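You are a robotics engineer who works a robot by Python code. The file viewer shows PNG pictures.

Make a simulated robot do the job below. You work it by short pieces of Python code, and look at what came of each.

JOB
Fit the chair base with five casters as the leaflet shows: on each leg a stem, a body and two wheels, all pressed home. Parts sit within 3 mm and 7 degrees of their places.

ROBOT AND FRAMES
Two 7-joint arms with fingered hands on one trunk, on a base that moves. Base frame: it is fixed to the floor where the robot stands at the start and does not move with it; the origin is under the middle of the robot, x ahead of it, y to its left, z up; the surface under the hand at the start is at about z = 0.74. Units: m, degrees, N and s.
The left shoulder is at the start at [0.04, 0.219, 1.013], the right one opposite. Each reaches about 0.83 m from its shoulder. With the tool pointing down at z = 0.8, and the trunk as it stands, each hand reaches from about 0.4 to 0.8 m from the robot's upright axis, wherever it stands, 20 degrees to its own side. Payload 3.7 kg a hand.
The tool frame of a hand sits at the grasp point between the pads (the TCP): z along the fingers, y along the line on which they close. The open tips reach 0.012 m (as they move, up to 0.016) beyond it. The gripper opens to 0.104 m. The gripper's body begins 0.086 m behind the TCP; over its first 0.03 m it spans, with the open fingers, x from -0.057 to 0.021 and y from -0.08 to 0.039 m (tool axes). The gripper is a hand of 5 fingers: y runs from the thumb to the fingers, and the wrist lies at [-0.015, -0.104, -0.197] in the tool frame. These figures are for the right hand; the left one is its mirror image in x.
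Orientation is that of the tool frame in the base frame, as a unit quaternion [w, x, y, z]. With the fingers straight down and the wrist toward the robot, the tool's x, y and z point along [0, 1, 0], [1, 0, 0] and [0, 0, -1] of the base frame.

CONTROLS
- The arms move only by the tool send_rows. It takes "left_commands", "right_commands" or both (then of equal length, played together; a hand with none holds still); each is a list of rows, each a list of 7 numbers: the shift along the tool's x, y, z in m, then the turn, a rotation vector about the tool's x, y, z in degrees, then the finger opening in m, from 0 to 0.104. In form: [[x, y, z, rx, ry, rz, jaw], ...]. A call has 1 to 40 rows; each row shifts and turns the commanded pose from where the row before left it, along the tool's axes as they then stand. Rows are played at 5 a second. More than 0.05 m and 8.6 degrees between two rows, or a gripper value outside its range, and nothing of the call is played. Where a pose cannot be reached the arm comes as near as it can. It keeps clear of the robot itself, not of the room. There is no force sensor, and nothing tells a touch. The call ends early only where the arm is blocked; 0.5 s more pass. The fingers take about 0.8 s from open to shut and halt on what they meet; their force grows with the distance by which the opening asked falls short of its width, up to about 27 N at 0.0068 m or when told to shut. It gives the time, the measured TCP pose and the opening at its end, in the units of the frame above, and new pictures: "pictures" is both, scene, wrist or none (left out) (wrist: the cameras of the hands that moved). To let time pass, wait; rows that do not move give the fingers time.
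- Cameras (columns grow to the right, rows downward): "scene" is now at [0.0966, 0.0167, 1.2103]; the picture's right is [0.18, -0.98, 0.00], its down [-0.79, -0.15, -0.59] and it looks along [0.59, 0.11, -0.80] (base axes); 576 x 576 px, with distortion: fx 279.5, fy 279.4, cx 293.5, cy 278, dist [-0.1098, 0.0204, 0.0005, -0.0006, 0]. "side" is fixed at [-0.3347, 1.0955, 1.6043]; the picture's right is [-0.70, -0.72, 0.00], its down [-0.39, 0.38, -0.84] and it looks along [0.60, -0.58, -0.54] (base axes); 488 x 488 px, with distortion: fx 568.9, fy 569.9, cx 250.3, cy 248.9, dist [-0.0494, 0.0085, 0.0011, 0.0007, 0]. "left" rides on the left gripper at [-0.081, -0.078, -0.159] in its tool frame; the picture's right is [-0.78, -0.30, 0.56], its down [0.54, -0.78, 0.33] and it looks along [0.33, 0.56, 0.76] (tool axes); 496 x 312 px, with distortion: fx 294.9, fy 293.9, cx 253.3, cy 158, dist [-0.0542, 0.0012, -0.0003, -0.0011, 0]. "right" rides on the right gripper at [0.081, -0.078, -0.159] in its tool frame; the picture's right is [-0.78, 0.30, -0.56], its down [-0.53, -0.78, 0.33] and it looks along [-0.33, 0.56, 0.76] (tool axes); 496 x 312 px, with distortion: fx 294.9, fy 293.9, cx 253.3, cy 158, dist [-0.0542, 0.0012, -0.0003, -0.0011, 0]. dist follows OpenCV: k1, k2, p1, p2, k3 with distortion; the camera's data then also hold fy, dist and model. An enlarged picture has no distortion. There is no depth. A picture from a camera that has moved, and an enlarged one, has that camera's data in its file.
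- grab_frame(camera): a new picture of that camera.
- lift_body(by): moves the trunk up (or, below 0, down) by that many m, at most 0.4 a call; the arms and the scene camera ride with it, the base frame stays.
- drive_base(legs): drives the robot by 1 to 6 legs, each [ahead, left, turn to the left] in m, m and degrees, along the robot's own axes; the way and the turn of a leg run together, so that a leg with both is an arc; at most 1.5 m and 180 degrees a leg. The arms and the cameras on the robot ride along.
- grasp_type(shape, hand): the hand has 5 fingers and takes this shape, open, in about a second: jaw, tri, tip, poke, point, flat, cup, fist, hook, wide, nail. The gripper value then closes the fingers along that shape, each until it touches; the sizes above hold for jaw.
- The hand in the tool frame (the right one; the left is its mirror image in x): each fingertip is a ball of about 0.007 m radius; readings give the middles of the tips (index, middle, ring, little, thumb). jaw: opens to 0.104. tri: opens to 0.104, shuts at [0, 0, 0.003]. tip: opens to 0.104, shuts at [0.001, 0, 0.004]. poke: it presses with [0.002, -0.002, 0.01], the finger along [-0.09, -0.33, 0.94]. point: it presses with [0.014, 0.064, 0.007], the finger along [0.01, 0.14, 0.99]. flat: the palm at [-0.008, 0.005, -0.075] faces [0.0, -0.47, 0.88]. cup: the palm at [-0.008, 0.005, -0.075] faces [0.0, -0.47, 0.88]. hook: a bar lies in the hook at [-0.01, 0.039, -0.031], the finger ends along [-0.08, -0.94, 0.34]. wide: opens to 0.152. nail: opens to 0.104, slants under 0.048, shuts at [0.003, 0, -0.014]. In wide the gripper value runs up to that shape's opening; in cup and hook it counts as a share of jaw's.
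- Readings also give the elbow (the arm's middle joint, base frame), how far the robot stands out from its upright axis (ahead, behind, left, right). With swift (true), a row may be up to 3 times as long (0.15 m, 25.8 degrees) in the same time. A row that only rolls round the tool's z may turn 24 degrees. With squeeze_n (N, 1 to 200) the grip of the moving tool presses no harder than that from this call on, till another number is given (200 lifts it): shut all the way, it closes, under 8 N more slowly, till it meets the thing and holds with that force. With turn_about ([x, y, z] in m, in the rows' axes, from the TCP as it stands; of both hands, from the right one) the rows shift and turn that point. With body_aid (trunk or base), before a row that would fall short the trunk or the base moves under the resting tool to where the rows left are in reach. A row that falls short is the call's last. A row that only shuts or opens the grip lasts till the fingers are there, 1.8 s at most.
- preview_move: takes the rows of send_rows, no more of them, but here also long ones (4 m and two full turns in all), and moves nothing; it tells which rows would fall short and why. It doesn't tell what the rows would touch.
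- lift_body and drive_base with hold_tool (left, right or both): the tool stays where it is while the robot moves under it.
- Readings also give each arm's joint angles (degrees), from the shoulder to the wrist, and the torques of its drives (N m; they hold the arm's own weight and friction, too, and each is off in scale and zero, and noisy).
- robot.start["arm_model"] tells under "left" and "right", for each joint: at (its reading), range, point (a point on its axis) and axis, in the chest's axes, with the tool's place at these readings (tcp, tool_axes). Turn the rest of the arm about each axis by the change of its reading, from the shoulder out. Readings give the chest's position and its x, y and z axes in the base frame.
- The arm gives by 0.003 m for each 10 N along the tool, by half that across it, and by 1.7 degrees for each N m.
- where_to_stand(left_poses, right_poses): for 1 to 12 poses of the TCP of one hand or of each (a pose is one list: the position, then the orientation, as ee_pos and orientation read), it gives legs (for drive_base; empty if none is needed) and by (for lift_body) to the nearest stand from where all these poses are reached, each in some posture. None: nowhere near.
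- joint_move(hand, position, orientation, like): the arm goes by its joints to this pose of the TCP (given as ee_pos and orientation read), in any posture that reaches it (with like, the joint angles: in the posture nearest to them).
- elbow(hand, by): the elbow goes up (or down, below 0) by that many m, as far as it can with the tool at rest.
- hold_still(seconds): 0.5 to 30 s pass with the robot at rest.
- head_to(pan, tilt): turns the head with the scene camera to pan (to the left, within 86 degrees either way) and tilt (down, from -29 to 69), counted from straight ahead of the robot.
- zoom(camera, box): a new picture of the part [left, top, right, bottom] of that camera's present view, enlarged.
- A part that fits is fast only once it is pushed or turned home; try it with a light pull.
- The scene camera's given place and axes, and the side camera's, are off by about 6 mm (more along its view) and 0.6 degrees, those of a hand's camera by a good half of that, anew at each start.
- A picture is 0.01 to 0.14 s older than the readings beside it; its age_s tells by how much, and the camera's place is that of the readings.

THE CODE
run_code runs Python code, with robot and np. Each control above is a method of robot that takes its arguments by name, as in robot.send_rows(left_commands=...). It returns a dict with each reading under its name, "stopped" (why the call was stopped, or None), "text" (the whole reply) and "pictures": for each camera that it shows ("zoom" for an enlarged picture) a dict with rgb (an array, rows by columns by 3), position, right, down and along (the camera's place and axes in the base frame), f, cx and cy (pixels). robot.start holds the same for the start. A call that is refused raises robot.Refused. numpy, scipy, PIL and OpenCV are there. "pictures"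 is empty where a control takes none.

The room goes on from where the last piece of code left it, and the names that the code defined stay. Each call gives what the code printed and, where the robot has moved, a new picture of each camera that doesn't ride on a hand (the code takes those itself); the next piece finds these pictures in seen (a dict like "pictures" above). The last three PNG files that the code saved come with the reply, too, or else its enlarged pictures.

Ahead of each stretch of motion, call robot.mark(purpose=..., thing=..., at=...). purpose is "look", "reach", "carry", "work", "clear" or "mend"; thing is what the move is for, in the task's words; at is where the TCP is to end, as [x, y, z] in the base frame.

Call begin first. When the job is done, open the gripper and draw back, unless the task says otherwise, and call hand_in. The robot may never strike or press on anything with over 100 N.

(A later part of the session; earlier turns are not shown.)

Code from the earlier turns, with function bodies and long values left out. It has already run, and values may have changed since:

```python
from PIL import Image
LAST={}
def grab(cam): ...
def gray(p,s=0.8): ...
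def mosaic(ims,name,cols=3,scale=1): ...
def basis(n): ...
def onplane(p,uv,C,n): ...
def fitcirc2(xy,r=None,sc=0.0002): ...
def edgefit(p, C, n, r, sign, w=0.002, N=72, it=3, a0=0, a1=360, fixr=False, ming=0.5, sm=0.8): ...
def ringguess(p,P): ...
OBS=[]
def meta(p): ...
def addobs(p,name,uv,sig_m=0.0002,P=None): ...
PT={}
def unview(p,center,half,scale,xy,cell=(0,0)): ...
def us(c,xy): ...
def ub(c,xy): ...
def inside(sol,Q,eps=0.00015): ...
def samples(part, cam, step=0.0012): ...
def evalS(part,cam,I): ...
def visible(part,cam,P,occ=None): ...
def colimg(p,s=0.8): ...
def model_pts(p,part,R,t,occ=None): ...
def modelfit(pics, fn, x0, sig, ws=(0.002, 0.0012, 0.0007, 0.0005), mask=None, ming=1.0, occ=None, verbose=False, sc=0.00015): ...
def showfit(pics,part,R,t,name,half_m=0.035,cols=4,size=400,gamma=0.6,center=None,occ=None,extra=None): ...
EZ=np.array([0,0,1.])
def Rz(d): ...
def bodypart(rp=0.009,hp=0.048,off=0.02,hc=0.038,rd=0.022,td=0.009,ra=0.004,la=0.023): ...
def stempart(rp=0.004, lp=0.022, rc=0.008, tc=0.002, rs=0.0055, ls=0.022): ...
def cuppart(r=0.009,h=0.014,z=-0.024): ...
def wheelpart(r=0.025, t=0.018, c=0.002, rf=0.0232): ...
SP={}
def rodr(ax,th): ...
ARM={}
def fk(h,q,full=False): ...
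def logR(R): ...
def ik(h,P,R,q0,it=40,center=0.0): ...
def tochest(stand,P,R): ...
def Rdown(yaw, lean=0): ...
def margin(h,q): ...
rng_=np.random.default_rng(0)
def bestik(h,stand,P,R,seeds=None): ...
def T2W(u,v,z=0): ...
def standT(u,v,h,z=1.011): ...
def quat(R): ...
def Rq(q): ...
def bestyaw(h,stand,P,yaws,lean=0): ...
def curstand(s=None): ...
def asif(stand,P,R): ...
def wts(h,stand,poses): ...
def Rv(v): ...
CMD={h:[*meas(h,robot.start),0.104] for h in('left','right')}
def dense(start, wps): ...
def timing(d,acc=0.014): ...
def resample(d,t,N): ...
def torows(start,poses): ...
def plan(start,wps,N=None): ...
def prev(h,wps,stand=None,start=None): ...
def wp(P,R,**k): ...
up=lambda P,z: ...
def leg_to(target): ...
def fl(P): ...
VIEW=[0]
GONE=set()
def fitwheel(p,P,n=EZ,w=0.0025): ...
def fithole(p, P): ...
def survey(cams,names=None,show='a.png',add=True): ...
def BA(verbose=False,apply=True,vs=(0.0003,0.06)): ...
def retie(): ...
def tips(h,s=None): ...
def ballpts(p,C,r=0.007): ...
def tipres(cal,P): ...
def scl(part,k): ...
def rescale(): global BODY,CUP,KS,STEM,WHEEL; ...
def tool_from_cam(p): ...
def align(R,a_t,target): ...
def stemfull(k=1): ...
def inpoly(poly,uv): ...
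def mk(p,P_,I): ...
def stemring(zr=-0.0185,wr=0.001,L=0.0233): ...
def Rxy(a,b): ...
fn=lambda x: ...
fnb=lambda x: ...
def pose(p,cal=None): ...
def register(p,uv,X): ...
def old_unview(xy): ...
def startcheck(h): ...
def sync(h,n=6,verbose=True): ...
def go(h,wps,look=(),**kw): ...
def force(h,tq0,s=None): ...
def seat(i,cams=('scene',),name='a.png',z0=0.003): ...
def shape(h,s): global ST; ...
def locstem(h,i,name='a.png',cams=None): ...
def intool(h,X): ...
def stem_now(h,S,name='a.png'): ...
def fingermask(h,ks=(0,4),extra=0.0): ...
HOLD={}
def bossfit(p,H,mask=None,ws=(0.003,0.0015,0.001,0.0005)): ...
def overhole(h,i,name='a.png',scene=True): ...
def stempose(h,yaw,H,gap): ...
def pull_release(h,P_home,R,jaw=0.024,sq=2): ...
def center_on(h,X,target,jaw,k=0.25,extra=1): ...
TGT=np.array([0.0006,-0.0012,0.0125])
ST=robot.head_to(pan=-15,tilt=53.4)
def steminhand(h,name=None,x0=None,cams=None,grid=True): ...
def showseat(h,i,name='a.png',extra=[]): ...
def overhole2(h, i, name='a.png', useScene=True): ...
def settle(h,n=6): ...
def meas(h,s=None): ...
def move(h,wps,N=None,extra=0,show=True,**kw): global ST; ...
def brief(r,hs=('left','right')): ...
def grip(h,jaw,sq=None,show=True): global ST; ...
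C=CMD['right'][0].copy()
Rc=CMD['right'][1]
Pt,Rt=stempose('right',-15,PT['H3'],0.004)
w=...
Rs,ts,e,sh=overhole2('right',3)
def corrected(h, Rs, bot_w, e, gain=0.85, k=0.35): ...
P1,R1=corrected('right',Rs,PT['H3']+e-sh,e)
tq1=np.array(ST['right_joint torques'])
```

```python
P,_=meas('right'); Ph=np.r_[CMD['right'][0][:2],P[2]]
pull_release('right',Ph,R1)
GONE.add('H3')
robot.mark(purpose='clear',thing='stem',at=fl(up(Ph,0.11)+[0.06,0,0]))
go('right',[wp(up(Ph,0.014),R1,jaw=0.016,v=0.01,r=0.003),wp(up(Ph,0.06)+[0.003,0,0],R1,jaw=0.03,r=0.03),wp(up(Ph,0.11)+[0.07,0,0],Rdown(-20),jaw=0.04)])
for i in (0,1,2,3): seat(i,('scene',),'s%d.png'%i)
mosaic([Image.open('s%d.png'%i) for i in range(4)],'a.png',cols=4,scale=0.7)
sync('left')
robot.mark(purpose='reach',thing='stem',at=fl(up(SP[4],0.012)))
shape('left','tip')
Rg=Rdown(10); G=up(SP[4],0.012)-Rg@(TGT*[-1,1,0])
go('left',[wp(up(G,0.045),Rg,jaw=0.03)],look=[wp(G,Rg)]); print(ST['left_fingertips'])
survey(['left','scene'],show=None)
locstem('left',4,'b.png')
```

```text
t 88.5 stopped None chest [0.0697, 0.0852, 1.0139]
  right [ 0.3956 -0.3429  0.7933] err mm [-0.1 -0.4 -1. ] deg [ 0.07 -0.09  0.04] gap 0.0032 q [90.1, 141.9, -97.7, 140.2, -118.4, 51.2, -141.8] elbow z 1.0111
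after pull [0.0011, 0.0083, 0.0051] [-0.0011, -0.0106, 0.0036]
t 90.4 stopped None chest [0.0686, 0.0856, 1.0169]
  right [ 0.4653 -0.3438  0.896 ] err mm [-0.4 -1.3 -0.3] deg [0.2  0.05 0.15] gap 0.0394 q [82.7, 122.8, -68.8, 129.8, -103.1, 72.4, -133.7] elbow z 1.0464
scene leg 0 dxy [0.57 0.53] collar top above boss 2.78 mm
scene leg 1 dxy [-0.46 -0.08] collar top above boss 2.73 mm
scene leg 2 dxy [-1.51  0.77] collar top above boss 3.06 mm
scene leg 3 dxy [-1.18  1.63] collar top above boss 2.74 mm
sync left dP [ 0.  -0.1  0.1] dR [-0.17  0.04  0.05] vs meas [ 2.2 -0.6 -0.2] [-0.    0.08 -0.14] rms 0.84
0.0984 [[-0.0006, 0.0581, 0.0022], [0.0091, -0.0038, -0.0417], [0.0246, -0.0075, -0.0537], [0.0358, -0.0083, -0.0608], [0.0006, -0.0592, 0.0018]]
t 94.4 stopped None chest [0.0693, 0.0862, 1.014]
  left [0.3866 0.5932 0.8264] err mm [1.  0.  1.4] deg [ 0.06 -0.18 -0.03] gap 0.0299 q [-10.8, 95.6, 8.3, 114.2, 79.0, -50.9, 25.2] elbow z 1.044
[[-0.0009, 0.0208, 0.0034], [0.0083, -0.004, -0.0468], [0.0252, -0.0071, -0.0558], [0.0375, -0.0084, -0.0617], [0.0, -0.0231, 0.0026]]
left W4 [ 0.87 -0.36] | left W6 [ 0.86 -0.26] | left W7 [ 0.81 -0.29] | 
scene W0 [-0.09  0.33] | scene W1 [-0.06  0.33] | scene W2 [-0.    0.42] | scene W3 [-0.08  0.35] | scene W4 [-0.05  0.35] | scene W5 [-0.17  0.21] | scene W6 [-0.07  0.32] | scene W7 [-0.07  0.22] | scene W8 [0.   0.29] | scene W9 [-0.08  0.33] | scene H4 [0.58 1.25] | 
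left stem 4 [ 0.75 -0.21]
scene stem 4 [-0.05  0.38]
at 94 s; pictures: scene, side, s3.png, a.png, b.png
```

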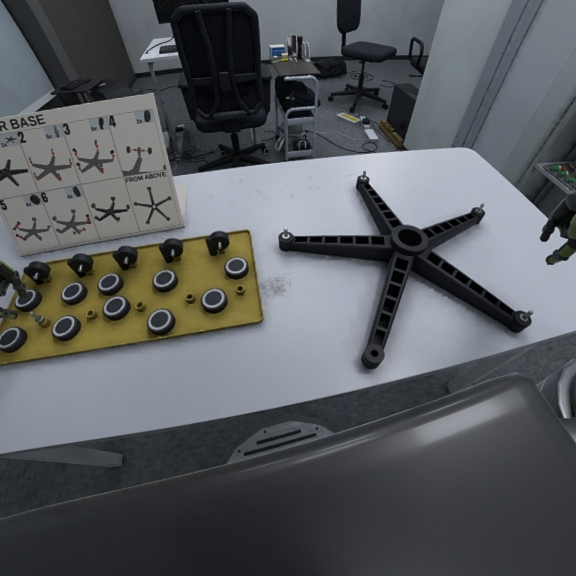

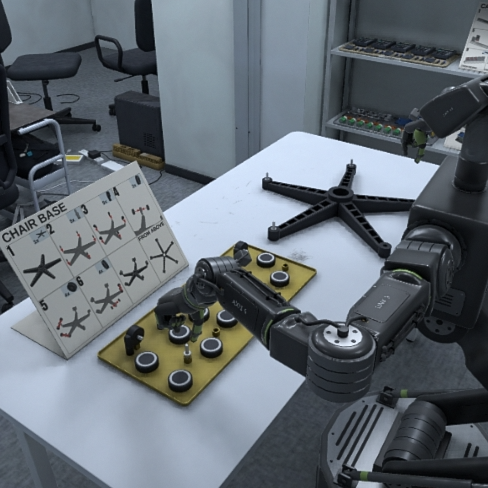

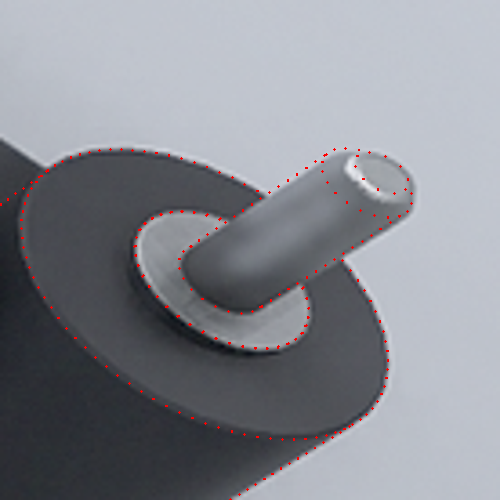

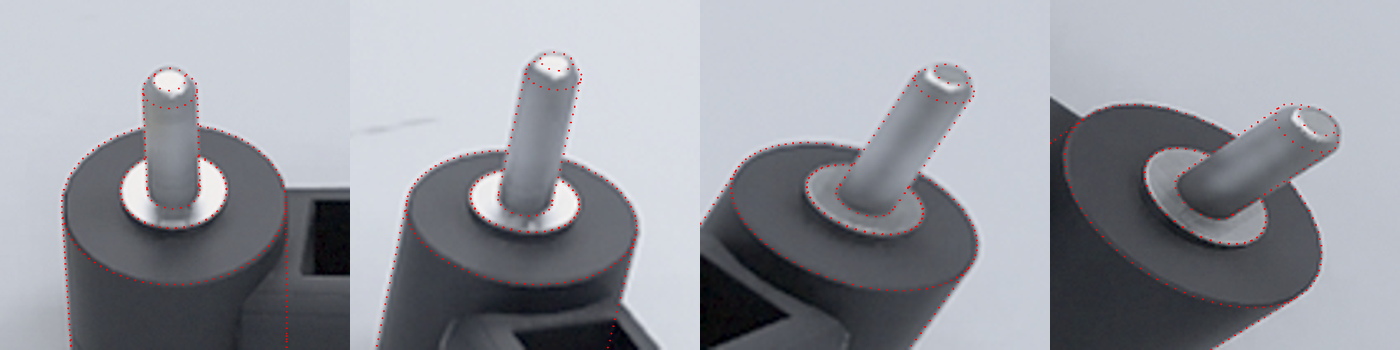

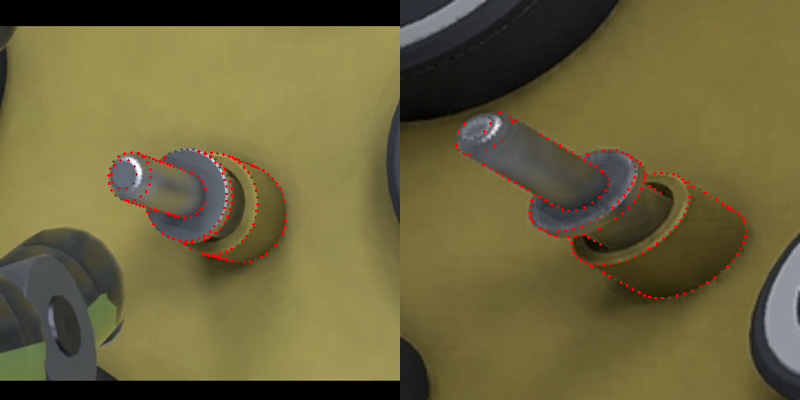

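```python
OBS[:]=[o for o in OBS if not(o[1][0]=='H' and o[0]['view'][1]>=VIEW[0])]
BA(vs=(0.0004,0.08)); retie(); rescale()
STAR=dict(c=np.mean([PT['H%d'%i] for i in range(5)],0))
STAR['R']=np.linalg.norm(PT['H0']-STAR['c']); STAR['a']=np.degrees(np.arctan2(*(PT['H0']-STAR['c'])[1::-1]))
def Hpos(i): a=np.radians(STAR['a']-72*i); return STAR['c']+STAR['R']*np.array([np.cos(a),np.sin(a),0])
TL=TGT*[-1,1,1]*[1,0.5,1]
X=locstem('left',4,None,('left',))[0]
G=up(X,0.012)-Rg@(TL*[1,1,0])
go('left',[wp(G,Rg,jaw=0.016,v=0.02)])
X=stem_now('left',X,'a.png')
e=intool('left',X)-TL
if abs(e[0])<0.0012 and abs(e[1])<0.0025:
    grip('left',0,10); steminhand('left','b.png',x0=[0,0,float(intool('left',X)[2]),0,0])
    C=CMD['left'][0].copy(); Rc=CMD['left'][1]
    for y in (-100,-80,-60,-40):
        Pt,Rt=stempose('left',y,PT['H4'],0.005)
        print(y,prev('left',[wp(up(C,0.08),Rc),wp([0.5,0.25,0.87],Rdown(y/2),r=0.2),wp(up(Pt,0.04),Rt),wp(up(Pt,-0.05),Rt)])[:150])
```

```text
shift of points mm [0.14 0.19 0.37] sd [0.53 0.4  0.64] Rpent 0.26185
rms mm 0.055 cost 35.8 n 101
scene [ 1.33  5.36 -5.73] [ 0.01 -0.14  0.03] +- [0.59 0.55 0.65] [0.05 0.06 0.06]
side [-4.14  1.62 -4.68] [-0.49 -0.21 -0.08] +- [1.32 1.1  1.6 ] [0.05 0.06 0.06]
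left [ 2.56 -1.33  7.2 ] [ 0.15 -0.26 -0.03] +- [0.59 0.55 0.63] [0.1  0.1  0.07]
right [ 0.76 -1.23 -1.96] [-0.   -0.08 -0.21] +- [0.47 0.5  0.63] [0.09 0.08 0.07]
large []
left stem 4 [ 0.23 -0.19]
t 95.8 stopped None chest [0.0692, 0.086, 1.014]
  left [0.3865 0.5939 0.7827] err mm [0.8 1.  2.4] deg [ 0.15 -0.24  0.04] gap 0.0153 q [-20.1, 97.7, 7.8, 113.7, 73.8, -41.7, 29.6] elbow z 1.0513
stem in tool [-1.8 -1.1 14.4] tips [[-2.1, 8.9, 1.2], [0.1, -10.3, 1.3]]
t 97.5 stopped None chest [0.0694, 0.0863, 1.014]
  left [0.3866 0.5941 0.7823] err mm [0.9 1.2 2. ] deg [ 0.14 -0.26  0.03] gap 0.003 q [-20.2, 97.7, 7.8, 113.7, 73.7, -41.6, 29.6] elbow z 1.0513
[[-0.0018, 0.009, 0.0041], [0.0092, -0.0047, -0.0494], [0.0253, -0.0068, -0.0567], [0.0361, -0.008, -0.0637], [-0.0001, -0.0096, 0.0031]]
inl [('left', 90, 104)]
in hand: collar mm [-1.8  0.5 14. ] tilt [2.3 2.6] world axis [ 0.043 -0.04   0.998]
-100 24 rows: left hand would fall short: row 14, 15, 16, 17, 18, 19, 20, 21, 22, 23 (row 14: joint 1, 2 at its end (1 is at the shoulder); short by 0.008 
-80 24 rows: left hand would fall short: row 14, 15, 16, 17, 18, 19, 20, 21, 22, 23 (row 14: joint 1, 2 at its end (1 is at the shoulder); short by 0.004 
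-60 24 rows: left hand would fall short: row 14, 15, 16, 17, 18, 19, 20, 21, 22, 23 (row 14: joint 1, 2 at its end (1 is at the shoulder); short by 0.009 
-40 24 rows: left hand would fall short: row 14, 15, 16, 17, 18, 19, 20, 21, 22, 23 (row 14: joint 1, 2 at its end (1 is at the shoulder); short by 0.022
at 100 s; pictures: scene, side, a.png, b.png
```

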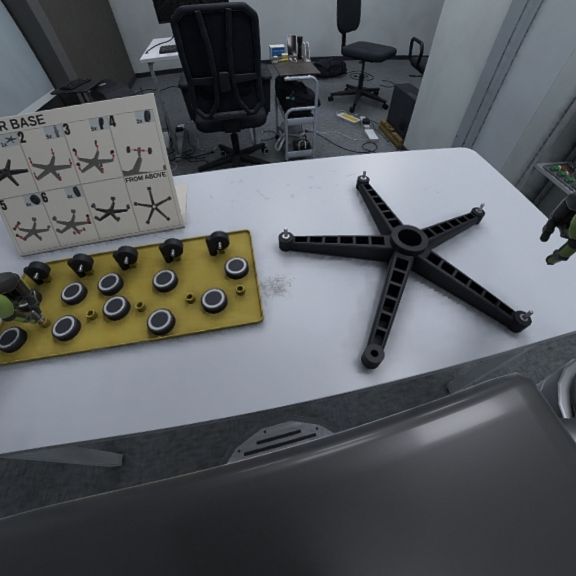

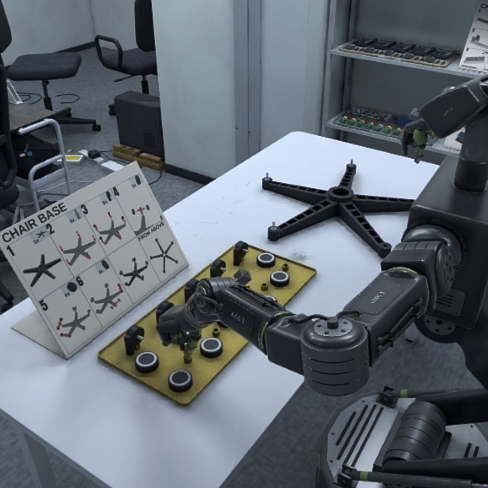

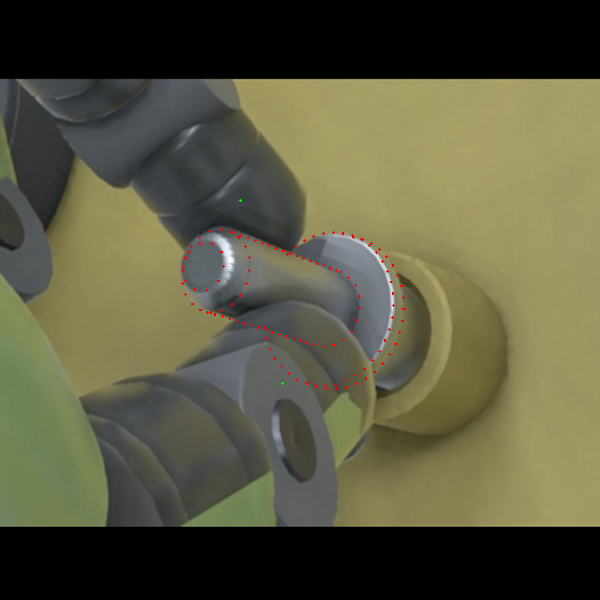

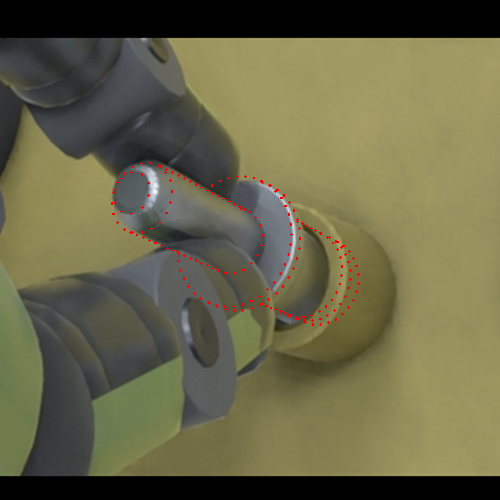

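```python
robot.mark(purpose='carry',thing='stem',at=fl(up(PT['H4'],0.04)))
go('left',[wp(up(C,0.02),Rc,v=0.012,r=0.004),wp(up(C,0.075),Rc,v=0.03)])
ST=robot.elbow(hand='left',by=-0.12); LAST.clear(); settle('left'); brief(ST,('left',)); print(ST['left_elbow'])
sync('left')
steminhand('left','a.png',cams=('left','scene'))
for y in (-100,-80,-60,-40):
    Pt,Rt=stempose('left',y,PT['H4'],0.005)
    print(y,prev('left',[wp([0.5,0.25,0.87],Rdown(y/2),r=0.2),wp(up(Pt,0.04),Rt),wp(up(Pt,-0.05),Rt)])[:150])
```

```text
t 101.8 stopped None chest [0.0693, 0.0862, 1.014]
  left [0.386  0.5933 0.857 ] err mm [0.3 0.4 1.7] deg [ 0.1  -0.07  0.06] gap 0.0022 q [-7.0, 97.6, 9.1, 113.7, 83.5, -54.1, 23.9] elbow z 1.0546
t 103.0 stopped None chest [0.0695, 0.0852, 1.0158]
  left [0.3855 0.5932 0.8582] err mm [-0.2  0.3  2.9] deg [ 0.04 -0.11 -0.06] gap 0.0023 q [-23.2, 93.0, 28.3, 113.7, 80.8, -58.8, 23.0] elbow z 1.0322
[-0.007, 0.6174, 1.0322]
sync left dP [ 0.5 -0.  -0.1] dR [ 0.11 -0.06  0.08] vs meas [ 0.7 -0.4 -3. ] [0.07 0.05 0.14] rms 0.80
inl [('left', 134, 139), ('scene', 77, 89)]
in hand: collar mm [-2.2 -0.6 13.1] tilt [4.6 2.4] world axis [ 0.084 -0.029  0.996]
-100 22 rows: left hand would fall short: row 13, 14, 15, 16, 17, 18, 19, 20, 21 (row 13: joint 1, 2 at its end (1 is at the shoulder); short by 0.04 m and
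-80 22 rows: left hand would fall short: row 13, 14, 15, 16, 17, 18, 19, 20, 21 (row 13: joint 1, 2 at its end (1 is at the shoulder); short by 0.034 m an
-60 22 rows: left hand would fall short: row 13, 14, 15, 16, 17, 18, 19, 20, 21 (row 13: joint 1, 2 at its end (1 is at the shoulder); short by 0.04 m and
-40 22 rows: left hand would fall short: row 12, 13, 14, 15, 16, 17, 18, 19, 20, 21 (row 12: joint 1, 2 at its end (1 is at the shoulder); short by 0.016
at 103 s; pictures: scene, side, a.png
```

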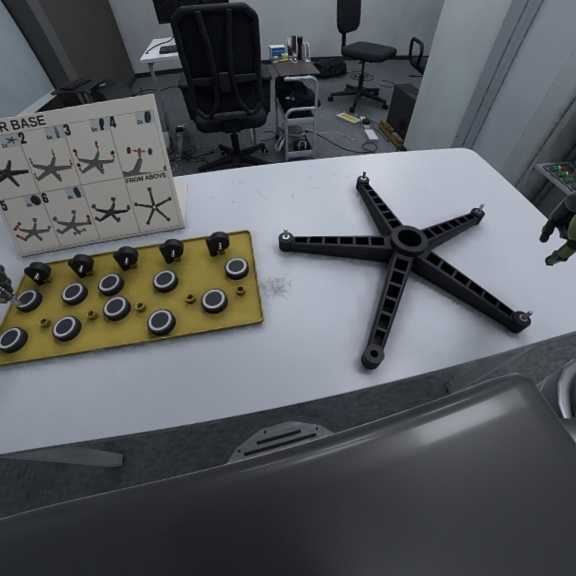

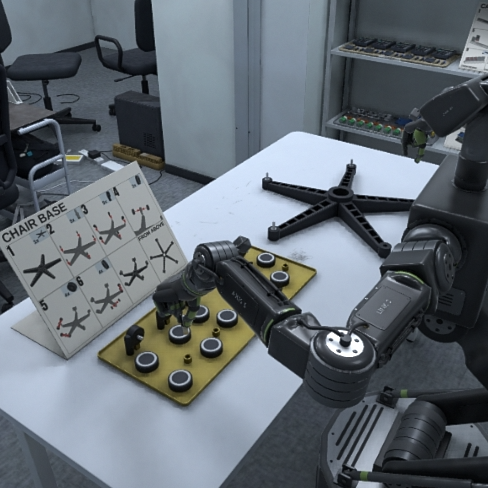

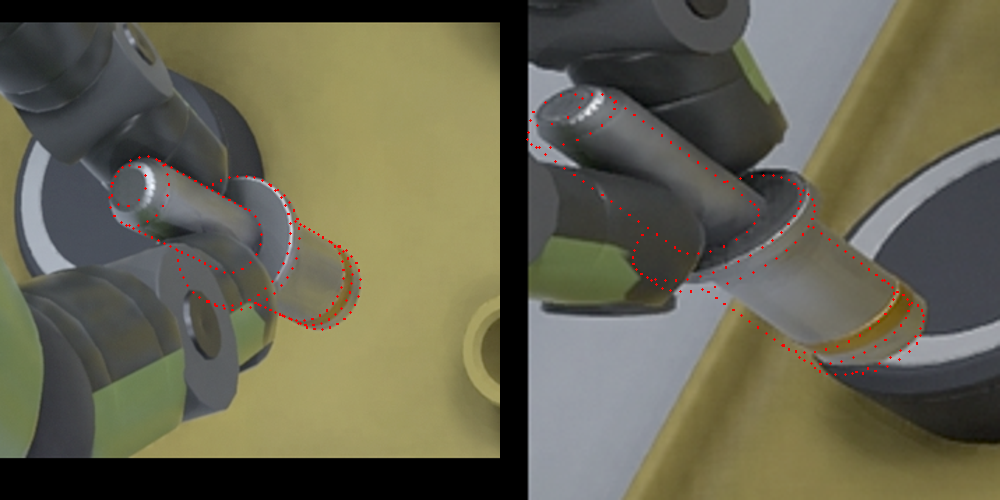

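```python
def chest():
    return np.array(ST['chest position']),np.array(ST['chest axes']).T
def w2c(P,R): c,A=chest(); return A.T@(np.array(P)-c),A.T@R
def fkw(h,q):
    c,A=chest(); p,R,pts,axs=fk(h,q,True); return c+A@p,A@R,c+pts@A.T
def postures(h,P,R,n=40):
    Pc,Rc=w2c(P,R); out=[]; lo,hi=ARM[h]['rng'].T
    for k in range(n):
        q,e=ik(h,Pc,Rc,rng_.uniform(lo*0.8,hi*0.8),it=40)
        if e<0.001: out.append(q)
    return out
q0=np.array(ST['left_joint angles'])
res=[]
for y in (-80,-60,-40):
    Pt,Rt=stempose('left',y,PT['H4'],0.06)
    for q in postures('left',Pt,Rt,60):
        path=[fkw('left',q0+(q-q0)*t) for t in np.linspace(0,1,21)]; Ps=np.array([p[0] for p in path]); tilt=max(np.degrees(np.arccos(-p[1][2,2])) for p in path)
        d=Pt-Ps[0]; dev=np.linalg.norm(np.cross(Ps-Ps[0],d/np.linalg.norm(d)),axis=1).max()
        res.append((np.abs(q-q0).max(),y,q,margin('left',q),Ps[:,2].min(),Ps[:,2].max(),dev,tilt,path[-1][2][3]))
res=[r for r in res if r[3]>8]; res.sort(key=lambda r:r[0])
for r in res[:22]: print(r[1],np.round(r[2]),'margin %d zmin %.3f zmax %.3f dev %.2f tilt %d'%r[3:8],'elbow',np.round(r[8],2))
```

```text
-80 [ 73.  -4. -69. 114.  72. -76.  18.] margin 18 zmin 0.766 zmax 0.880 dev 0.12 tilt 35 elbow [0.35 0.35 0.93]
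-80 [ 71.  -5. -68. 114.  71. -78.  17.] margin 17 zmin 0.762 zmax 0.877 dev 0.12 tilt 35 elbow [0.35 0.34 0.92]
-80 [ 68.  -6. -66. 114.  69. -81.  16.] margin 16 zmin 0.754 zmax 0.874 dev 0.13 tilt 34 elbow [0.35 0.33 0.91]
-80 [ 68.  -7. -66. 114.  69. -82.  16.] margin 16 zmin 0.753 zmax 0.874 dev 0.13 tilt 34 elbow [0.35 0.33 0.91]
-60 [ 71.  -7. -70. 121.  56. -87.  42.] margin 15 zmin 0.754 zmax 0.875 dev 0.13 tilt 34 elbow [0.35 0.33 0.92]
-60 [ 61. -11. -65. 121.  51. -95.  35.] margin 11 zmin 0.728 zmax 0.872 dev 0.14 tilt 32 elbow [0.33 0.3  0.88]
-40 [ 82. -10. -77. 123.  51. -92.  71.] margin 12 zmin 0.766 zmax 0.884 dev 0.12 tilt 38 elbow [0.36 0.31 0.98]
-40 [  71.  -13.  -72.  123.   45. -101.   63.] margin 9 zmin 0.739 zmax 0.872 dev 0.13 tilt 35 elbow [0.35 0.3  0.92]
-80 [ 88.  -0. -80. 114.  80. -60.  22.] margin 22 zmin 0.797 zmax 0.909 dev 0.13 tilt 39 elbow [0.36 0.37 1.01]
-60 [ 96.  -2. -85. 121.  66. -63.  56.] margin 21 zmin 0.807 zmax 0.927 dev 0.14 tilt 42 elbow [0.36 0.36 1.05]
-40 [ 96.  -8. -84. 123.  58. -79.  80.] margin 15 zmin 0.798 zmax 0.920 dev 0.13 tilt 43 elbow [0.36 0.33 1.05]
-60 [ 99.  -1. -87. 121.  67. -59.  57.] margin 21 zmin 0.813 zmax 0.936 dev 0.14 tilt 43 elbow [0.36 0.36 1.07]
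-80 [102.   1. -90. 114.  87. -45.  24.] margin 23 zmin 0.820 zmax 0.947 dev 0.15 tilt 44 elbow [0.35 0.37 1.08]
-40 [108.  -7. -90. 123.  62. -69.  87.] margin 15 zmin 0.819 zmax 0.955 dev 0.15 tilt 47 elbow [0.35 0.33 1.11]
-40 [116.  -7. -94. 123.  64. -60.  91.] margin 15 zmin 0.832 zmax 0.984 dev 0.17 tilt 51 elbow [0.33 0.32 1.15]
-80 [ 117.   -1. -101.  114.   97.  -29.   23.] margin 22 zmin 0.837 zmax 0.991 dev 0.17 tilt 51 elbow [0.33 0.36 1.16]
-60 [ 127.   -4. -104.  121.   71.  -31.   72.] margin 18 zmin 0.845 zmax 1.025 dev 0.20 tilt 55 elbow [0.31 0.33 1.2 ]
-40 [ 132.  -10. -102.  123.   66.  -45.  100.] margin 13 zmin 0.848 zmax 1.040 dev 0.21 tilt 58 elbow [0.29 0.3  1.22]
-80 [ 135.   -7. -114.  114.  136.  -10.   -5.] margin 16 zmin 0.850 zmax 1.055 dev 0.20 tilt 61 elbow [0.28 0.31 1.23]
-60 [ 144.  -10. -114.  121.   62.  -14.   92.] margin 13 zmin 0.856 zmax 1.089 dev 0.25 tilt 64 elbow [0.25 0.29 1.26]
-80 [ 147.  -13. -122.  114.   48.   11.   90.] margin 10 zmin 0.856 zmax 1.113 dev 0.28 tilt 70 elbow [0.24 0.27 1.27]
-80 [  75.   -4.  -71.  114. -107.   74. -161.] margin 10 zmin 0.857 zmax 1.095 dev 0.27 tilt 156 elbow [0.35 0.35 0.94]
at 103 s; pictures: none, as the robot has not moved
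```

```python
def jpath(h,q0,q):
    path=[fkw(h,q0+(q-q0)*t) for t in np.linspace(0,1,21)]; Ps=np.array([p[0] for p in path]); tilt=max(np.degrees(np.arccos(np.clip(-p[1][2,2],-1,1))) for p in path)
    d=Ps[-1]-Ps[0]; dev=np.linalg.norm(np.cross(Ps-Ps[0],d/np.linalg.norm(d)),axis=1).max()
    return Ps,tilt,dev,np.array([p[2][3] for p in path])
for P,y in (([0.47,0.45,0.90],-10),([0.50,0.35,0.92],-25),([0.48,0.25,0.93],-40)):
    for s in ([50,60,-45,110,90,-60,25],[80,60,-75,110,90,-60,25],[95,50,-85,110,90,-60,25]):
        q,e=ik('left',*w2c(P,Rdown(y)),s); Ps,tilt,dev,el=jpath('left',q0,q)
        print(P,y,np.round(q),'e %.4f zmin %.3f dev %.3f tilt %d'%(e,Ps[:,2].min(),dev,tilt),'elbow',np.round(el[-1],2),'min',round(el[:,2].min(),2),'mid',np.round(Ps[10],2))
```

```text
[0.47, 0.45, 0.9] -10 [ 70.  60. -48. 112.  76. -81.  20.] e 0.0000 zmin 0.846 dev 0.022 tilt 8 elbow [0.14 0.61 0.97] min 0.94 mid [0.4  0.56 0.85]
[0.47, 0.45, 0.9] -10 [ 89.  65. -74. 112.  82. -70.  22.] e 0.0000 zmin 0.846 dev 0.024 tilt 10 elbow [0.12 0.61 1.02] min 0.97 mid [0.41 0.54 0.85]
[0.47, 0.45, 0.9] -10 [ 99.  66. -86. 112.  85. -66.  23.] e 0.0000 zmin 0.845 dev 0.027 tilt 11 elbow [0.11 0.62 1.04] min 0.97 mid [0.42 0.53 0.85]
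[0.5, 0.35, 0.92] -25 [ 76.  45. -51. 108.  77. -85.  17.] e 0.0000 zmin 0.834 dev 0.040 tilt 14 elbow [0.22 0.57 0.97] min 0.91 mid [0.42 0.53 0.84]
[0.5, 0.35, 0.92] -25 [ 92.  50. -73. 108.  85. -72.  19.] e 0.0000 zmin 0.839 dev 0.037 tilt 17 elbow [0.2  0.59 1.03] min 0.94 mid [0.44 0.51 0.84]
[0.5, 0.35, 0.92] -25 [100.  51. -84. 108.  89. -66.  19.] e 0.0000 zmin 0.839 dev 0.037 tilt 18 elbow [0.19 0.59 1.06] min 0.95 mid [0.44 0.49 0.85]
[0.48, 0.25, 0.93] -40 [ 79.  34. -54. 111.  80. -86.  17.] e 0.0000 zmin 0.828 dev 0.050 tilt 19 elbow [0.27 0.53 0.98] min 0.89 mid [0.43 0.48 0.83]
[0.48, 0.25, 0.93] -40 [ 93.  40. -73. 111.  89. -72.  18.] e 0.0000 zmin 0.837 dev 0.043 tilt 22 elbow [0.24 0.55 1.04] min 0.92 mid [0.45 0.46 0.85]
[0.48, 0.25, 0.93] -40 [101.  41. -82. 111.  93. -65.  18.] e 0.0000 zmin 0.840 dev 0.042 tilt 23 elbow [0.24 0.56 1.07] min 0.93 mid [0.45 0.45 0.86]
at 103 s; pictures: none, as the robot has not moved
```

```python
robot.mark(purpose='carry',thing='stem',at=fl(up(PT['H4'],0.04)))
ST=robot.joint_move(hand='left',position=[0.47,0.45,0.90],orientation=quat(Rdown(-10)),like=[89,65,-74,112,82,-70,22]); LAST.clear()
CMD['left'][:2]=np.array([0.47,0.45,0.90]),Rdown(-10); settle('left'); brief(ST,('left',)); sync('left')
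steminhand('left','a.png')
PT['H4']=PT['H4']+[0.0006,0.001,0]
for y in (-100,-80,-60,-40):
    Pt,Rt=stempose('left',y,PT['H4'],0.005)
    print(y,prev('left',[wp([0.46,0.15,0.885],Rdown(y*0.65),r=0.2),wp(up(Pt,0.04),Rt),wp(up(Pt,-0.05),Rt)])[:150])
```

```text
Traceback (most recent call last):
  File "code73", line 3, in <module>
    ST=robot.joint_move(hand='left',position=[0.47,0.45,0.90],orientation=quat(Rdown(-10)),like=[89,65,-74,112,82,-70,22]); LAST.clear()
Refused: it found no way there; nothing moved
at 103 s; pictures: scene, side
```

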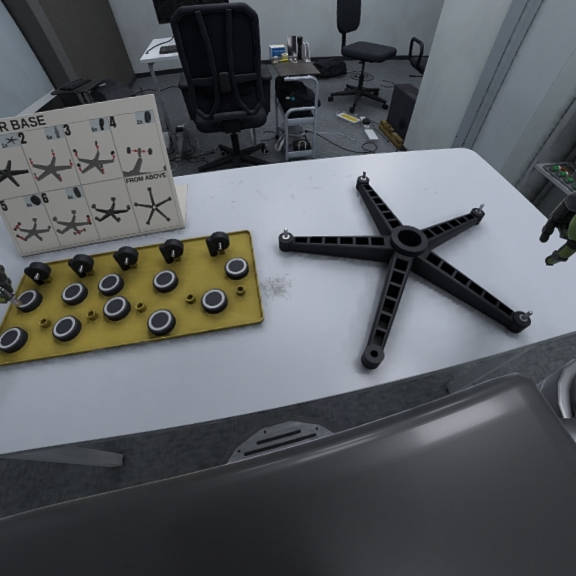

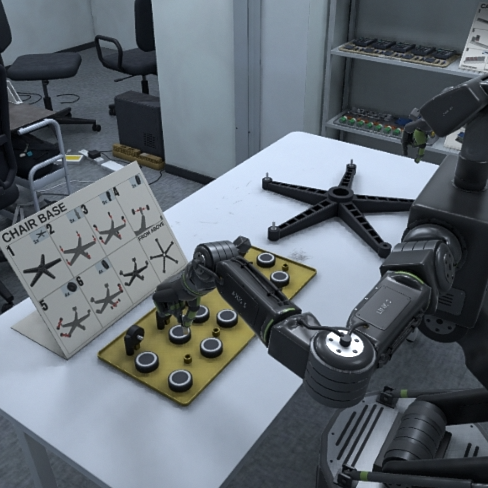

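```python
PT['H4']=PT['H4']+[0.0006,0.001,0]
Pt,Rt=stempose('left',-75,PT['H4'],0.005); C=CMD['left'][0].copy()
print(prev('left',[wp([0.5,0.25,0.87],Rdown(-40),r=0.2),wp(up(Pt,0.04),Rt),wp(up(Pt,-0.05),Rt)]))
ok=[]
for dx,dy,dz,yaw,lean in [(0,-.1,0,10,0),(0,-.1,0,-30,0),(0,-.1,0,40,0),(0.1,0,0,10,0),(0.1,0,0,-30,0),(0,0,0.08,10,0),(0.05,-0.05,0.1,-10,0),(0.05,-0.05,0,0,25),(0.05,-0.05,0,-20,40),(0.0,-0.05,0,10,40),(-0.05,0,0,-30,0),(0.05,-0.05,0,0,-25),(0.05,0.05,0,-20,0),(0.1,-0.1,0.0,-10,30),(-0.04,0.02,0,10,25)]:
    t=prev('left',[wp(C+[dx,dy,dz],Rdown(yaw,lean),r=0.05),wp([0.5,0.25,0.87],Rdown(-40,lean/2),r=0.2),wp(up(Pt,0.04),Rt),wp(up(Pt,-0.05),Rt)])
    print((dx,dy,dz,yaw,lean),t[:40],t[t.find('(row'):][:50])
```

```text
22 rows: left hand would fall short: row 13, 14, 15, 16, 17, 18, 19, 20, 21 (row 13: joint 1, 2 at its end (1 is at the shoulder); short by 0.031 m and 3.0 degrees; another posture of the arm reaches the last pose; with body_aid the robot looks for a place from which the rows are in reach)
(0, -0.1, 0, 10, 0) 22 rows: left hand would fall short: row (row 13: joint 1, 2 at its end (1 is at the should
(0, -0.1, 0, -30, 0) 25 rows: left hand would fall short: row (row 15: joint 1, 2 at its end (1 is at the should
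(0, -0.1, 0, 40, 0) 26 rows: left hand would fall short: row (row 17: joint 1, 2 at its end (1 is at the should
(0.1, 0, 0, 10, 0) 24 rows: left hand would fall short: row (row 15: joint 1, 2 at its end (1 is at the should
(0.1, 0, 0, -30, 0) 27 rows: left hand would fall short: row (row 17: joint 1, 2 at its end (1 is at the should
(0, 0, 0.08, 10, 0) 24 rows: left hand would fall short: row (row 15: joint 1, 2 at its end (1 is at the should
(0.05, -0.05, 0.1, -10, 0) 24 rows: left hand would fall short: row (row 14: joint 1, 2 at its end (1 is at the should
(0.05, -0.05, 0, 0, 25) 24 rows: every row is in reach h
(0.05, -0.05, 0, -20, 40) 27 rows: every row is in reach h
(0.0, -0.05, 0, 10, 40) 26 rows: every row is in reach h
(-0.05, 0, 0, -30, 0) 28 rows: every row is in reach h
(0.05, -0.05, 0, 0, -25) 24 rows: left hand would fall short: row (row 13: joint 1, 2 at its end (1 is at the should
(0.05, 0.05, 0, -20, 0) 27 rows: left hand would fall short: row (row 17: joint 1, 2 at its end (1 is at the should
(0.1, -0.1, 0.0, -10, 30) 24 rows: left hand would fall short: row (row 16: joint 1, 2 at its end (1 is at the should
(-0.04, 0.02, 0, 10, 25) 26 rows: every row is in reach h
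at 103 s; pictures: scene, side
```

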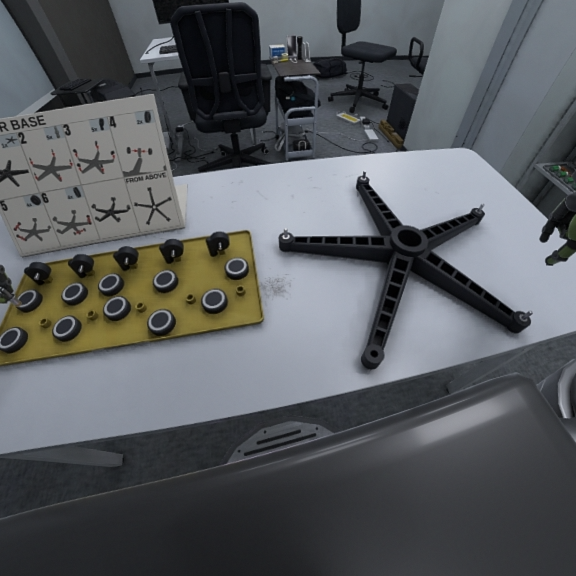

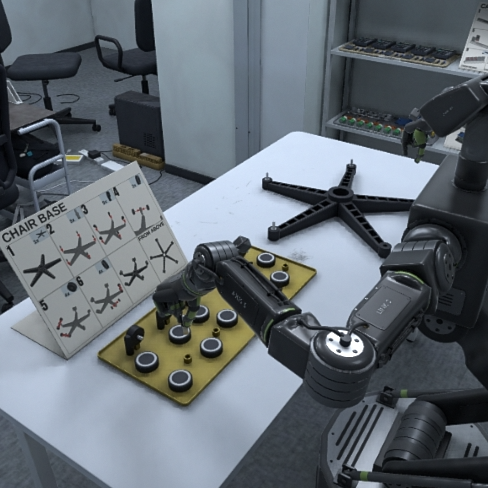

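```python
w=[wp(C+[0.035,-0.05,0.005],Rdown(0,30),r=0.05),wp([0.5,0.25,0.875],Rdown(-40,14),r=0.2),wp(up(Pt,0.045),Rt,r=0.03),wp(Pt,Rt,v=0.015)]
t=prev('left',w+[wp(up(Pt,-0.05),Rt)]); print(t)
robot.mark(purpose='carry',thing='stem',at=fl(Pt))
go('left',w)
Rs,ts,e,sh=overhole2('left',4)
```

```text
26 rows: every row is in reach
t 109.5 stopped None chest [0.0696, 0.083, 1.0127]
  left [ 0.3327 -0.0378  0.8199] err mm [-0.6  1.7  2.8] deg [-0.25 -0.08 -0.08] gap 0.0023 q [72.1, -0.5, -79.1, 117.3, 63.7, -68.2, 25.1] elbow z 0.9204
inl [('left', 130, 137)]
in hand: collar mm [-2.6 -0.6 13.1] tilt [4.1 2.7] world axis [-0.008  0.01   1.   ]
inl [('left', 101, 117)]
left tie [-0.1 -0.5  0. ]
inl [('scene', 84, 93)]
scene tie [ 0.5 -0.4  0. ]
inl [('left', 124, 131), ('scene', 115, 123)]
bottom - hole [ 0.1 -0.   5.7] axis [0.006 0.006 1.   ] collar in tool [-1.5  0.4 15.3]
at 110 s; pictures: scene, side, a.png
```

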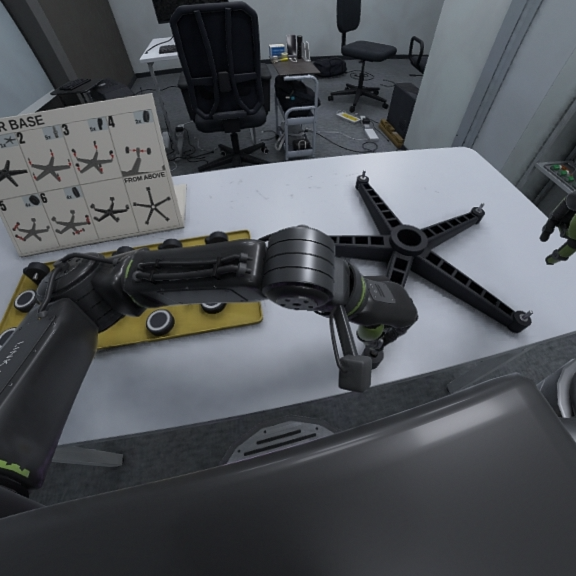

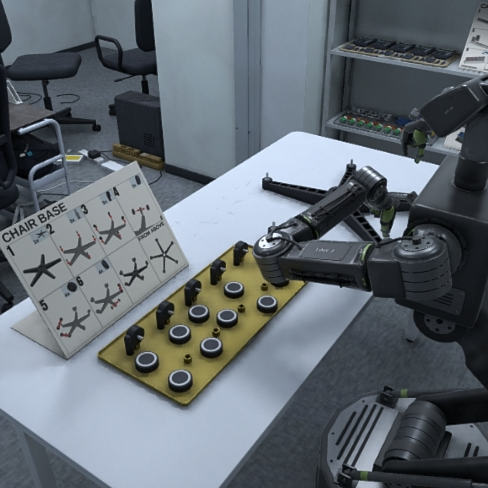

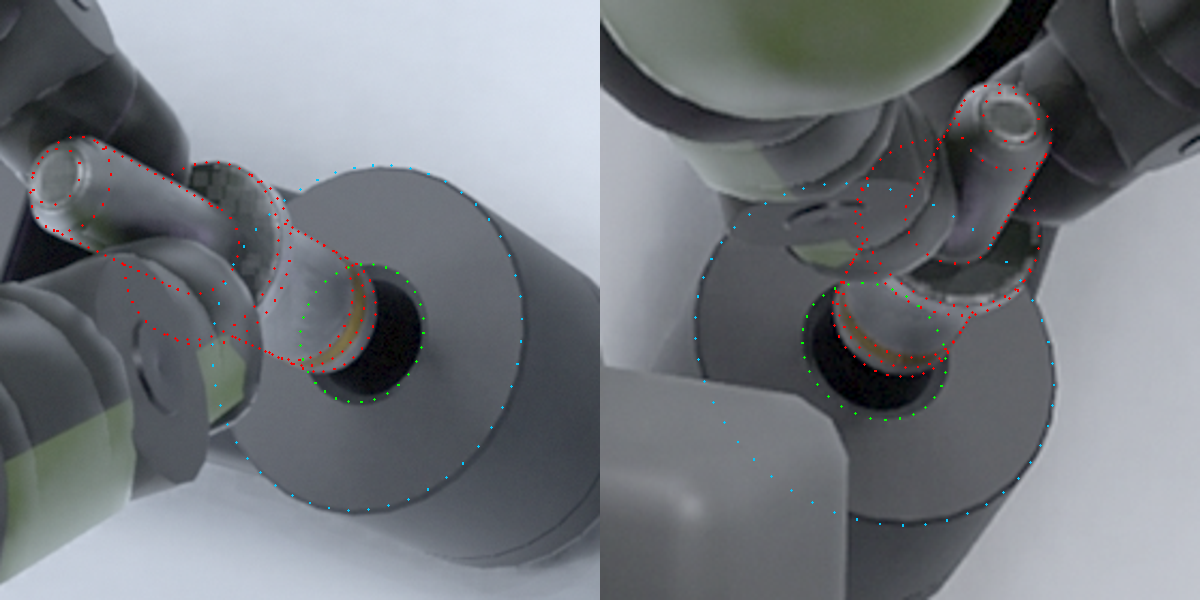

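```python
P1,R1=corrected('left',Rs,PT['H4']+e-sh,e)
robot.mark(purpose='work',thing='stem',at=fl(np.r_[P1[:2],0.787]))
go('left',[wp(up(P1,-0.012),R1,v=0.005)])
tq1=np.array(ST['left_joint torques']); old=HOLD['left'].copy()
Rs,ts,ims=steminhand('left'); print(HOLD['left']-old)
ok=np.abs(HOLD['left'][:2]-old[:2]).max()<0.0018 and np.abs(HOLD['left'][3:]-old[3:]).max()<4 and (meas('left')[0]-CMD['left'][0])[2]<0.0042
print('entered',ok)
if ok:
    go('left',[wp(np.r_[P1[:2],0.7725],R1,v=0.004)],squeeze_n=16); print('F',force('left',tq1))
showseat('left',4,extra=ims)
```

```text
t 110.6 stopped None chest [0.0696, 0.0829, 1.0127]
  left [ 0.3327 -0.0392  0.8072] err mm [-0.  -0.2  2. ] deg [-0.03 -0.19 -0.05] gap 0.0023 q [71.3, -0.7, -80.8, 117.2, 61.7, -67.8, 25.3] elbow z 0.913
inl [('left', 117, 132)]
in hand: collar mm [-2.5 -0.6 13.1] tilt [4.6 3.4] world axis [-0.025 -0.011  1.   ]
[0.0001 0.     0.     0.5316 0.692 ]
entered True
t 112.6 stopped None chest [0.0685, 0.0846, 1.0142]
  left [ 0.3316 -0.0389  0.7891] err mm [-1.1  0.1 16.6] deg [-0.72 -0.65 -0.07] gap 0.0033 q [68.8, 0.2, -83.2, 116.9, 58.6, -65.6, 24.5] elbow z 0.9023
F [ -1.9917  -4.737  -28.8971]
at 113 s; pictures: scene, side, a.png
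```

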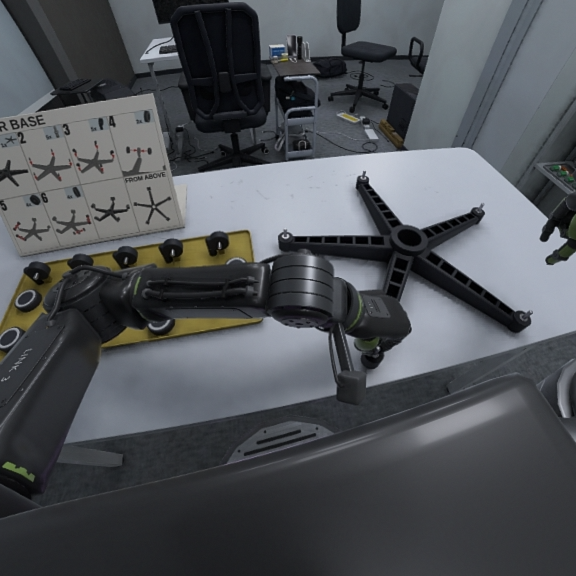

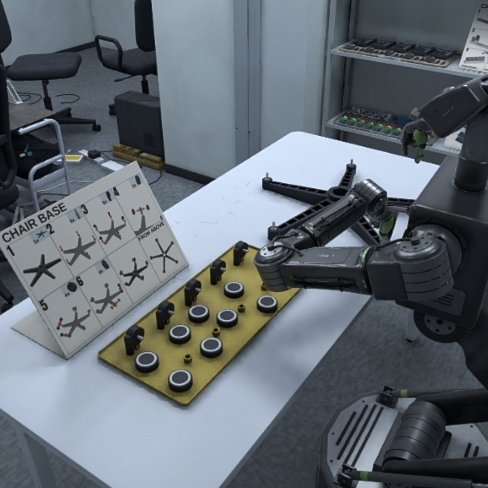

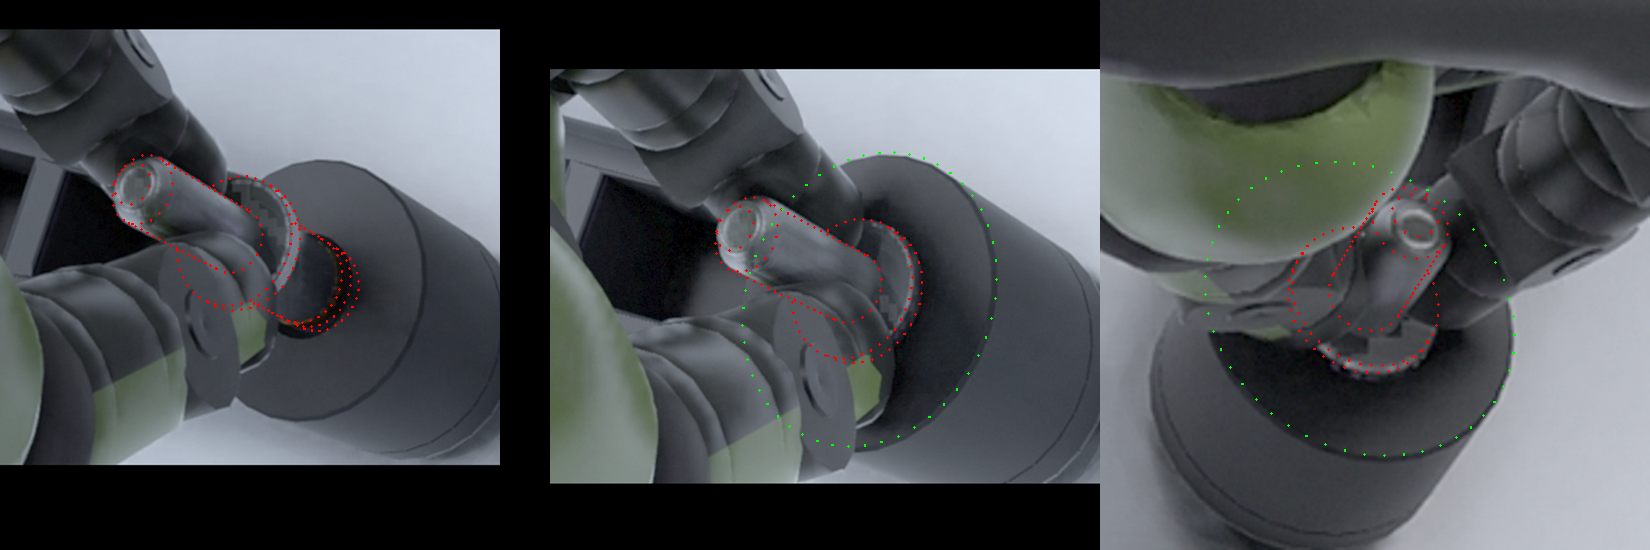

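```python
P,_=meas('left'); Ph=np.r_[P1[:2],P[2]-0.001]
pull_release('left',Ph,R1); GONE.add('H4')
seat(4,('left',),'a.png')
AXZ=PT['H0'][2]+0.0028+0.0363*KS; OFF=0.0204*KS
def dirv(a): return np.array([np.cos(np.radians(a)),np.sin(np.radians(a)),0])
def station(h,leg,phi,back=0.0,c=None):
    c=STAR['c'] if c is None else c
    out=dirv(leg); A=c+out*(STAR['R']+OFF); A[2]=AXZ
    z=dirv(leg+90) if h=='left' else dirv(leg-90)
    y=-out*np.cos(np.radians(phi))-EZ*np.sin(np.radians(phi))
    return A-z*(0.0175+0.005+back),np.c_[np.cross(y,z),y,z]
SEEDS={'left':[[70,20,-70,110,70,-70,25],[30,70,-30,110,80,-60,20],[60,30,-60,90,20,-50,0]],
       'right':[[90,20,-90,100,70,-65,60],[40,60,-40,110,80,-60,0],[60,30,-60,90,20,-50,0]]}
def evalpose(h,stand,P,R,seeds=None):
    Pc,Rc=tochest(stand,P,R); best=(-999,None,0)
    for s in seeds or SEEDS[h]:
        q,e=ik(h,Pc,Rc,s,it=26,center=0.4)
        el=fk(h,q,True)[2][3]; sc=min(margin(h,q),(el[2]+stand[3]-0.84)*400) if e<0.002 else -e*1000
        if sc>best[0]: best=(sc,q,el[2]+stand[3])
    return best
print(ik('right',*w2c(*meas('right')),[83,123,-69,130,77,-72,46]))
for sd_ in [(0.0,0.2,-25),(0.02,0.2,-10),(0.05,0.15,0),(0.05,0.22,-10),(0.0,0.12,0),(-0.02,0.12,10)]:
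    s=standT(*sd_); out=[]
    for h in('left','right'):
        for phi in (45,70):
            for back in (0,0.04):
                b=evalpose(h,s,*station(h,156.2,phi,back)); out.append('%s%d:%d'%(h[0],phi,b[0]))
        print('   ',h,np.round(b[1]),round(b[2],2))
    for h,i in (('right',0),('right',2),('right',3),('right',5),('left',4),('left',8),('left',9),('left',7)):
        P=PT['W%d'%i]; sh=np.array(s[:2])+(Rz(s[2])@[0.04,0.219*(1 if h=='left' else -1),0])[:2]; az=np.degrees(np.arctan2(*(P[:2]-sh)[::-1]))
        b=max(evalpose(h,s,P,Rdown(az+d),SEEDS[h][:2])[0] for d in ((0,25) if h=='right' else (0,-50))); out.append('W%d:%d'%(i,b))
    out.append('hub:'+','.join('%d'%evalpose('right',s,up(STAR['c'],0.035),Rdown(y))[0] for y in (-50,-14,22)))
    print(sd_,out)
```

```text
t 113.9 stopped None chest [0.071, 0.0829, 1.0142]
  left [ 0.3319 -0.0382  0.7968] err mm [-0.9  0.8  0.8] deg [-0.02 -0.18  0.03] gap 0.0037 q [70.1, -0.2, -81.9, 117.2, 60.4, -67.1, 24.9] elbow z 0.9068
after pull [-0.0015, 0.0108, 0.0046] [0.0012, -0.008, 0.003]
left leg 4 dxy [-0.57  0.94] collar top above boss 2.57 mm
(array([ 82.8435, 122.8327, -68.0603, 130.3787,  77.2108, -73.183 ,  46.5338]), np.float64(3.506496552936087e-07))
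    left [ 44.  29. -53. 110.  79. -60. 128.] 0.82
    right [ 53.  89. -75. 123. 128. -30.  92.] 1.0
(0.0, 0.2, -25) ['l45:-29', 'l45:-22', 'l70:-16', 'l70:-9', 'r45:13', 'r45:10', 'r70:17', 'r70:20', 'W0:22', 'W2:0', 'W3:14', 'W5:-65', 'W4:38', 'W8:41', 'W9:25', 'W7:19', 'hub:34,52,53']
    left [ 50.  12. -62. 100.  81. -62. 122.] 0.82
    right [  77.  118. -106.  132.  -40.   31. -106.] 1.04
(0.02, 0.2, -10) ['l45:-25', 'l45:-22', 'l70:-11', 'l70:-9', 'r45:5', 'r45:9', 'r70:8', 'r70:12', 'W0:48', 'W2:26', 'W3:34', 'W5:14', 'W4:39', 'W8:50', 'W9:29', 'W7:25', 'hub:28,48,60']
    left [ 50.  11. -66. 104.  84. -64. 120.] 0.81
    right [  70.  140. -116.  143.  -33.   27. -125.] 1.08
(0.05, 0.15, 0) ['l45:-27', 'l45:-23', 'l70:-13', 'l70:-10', 'r45:-16', 'r45:0', 'r70:-14', 'r70:1', 'W0:42', 'W2:34', 'W3:39', 'W5:20', 'W4:36', 'W8:47', 'W9:34', 'W7:28', 'hub:19,31,39']
    left [ 47.   8. -62. 102.  74. -63. 127.] 0.8
    right [  86.  126. -112.  129.  -44.   41. -107.] 1.01
(0.05, 0.22, -10) ['l45:-30', 'l45:-27', 'l70:-16', 'l70:-14', 'r45:7', 'r45:11', 'r70:9', 'r70:14', 'W0:47', 'W2:32', 'W3:38', 'W5:20', 'W4:39', 'W8:41', 'W9:22', 'W7:18', 'hub:28,47,58']
    left [ 53.  14. -63.  98.  92. -66. 110.] 0.83
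    right [  80.  129. -118.  144.  -56.   20.  -94.] 1.03
(0.0, 0.12, 0) ['l45:-19', 'l45:-16', 'l70:-6', 'l70:-3', 'r45:-25', 'r45:-13', 'r70:-20', 'r70:-8', 'W0:49', 'W2:24', 'W3:32', 'W5:10', 'W4:37', 'W8:42', 'W9:49', 'W7:40', 'hub:21,39,46']
    left [ 58.   2. -68.  83.  99. -69. 100.] 0.85
    right [  77.  142. -119.  144.  -43.   21. -110.] 1.06
(-0.02, 0.12, 10) ['l45:-12', 'l45:-11', 'l70:2', 'l70:3', 'r45:-24', 'r45:-9', 'r70:-20', 'r70:-5', 'W0:52', 'W2:38', 'W3:44', 'W5:24', 'W4:36', 'W8:41', 'W9:40', 'W7:37', 'hub:19,36,43']
at 114 s; pictures: scene, side, a.png
```

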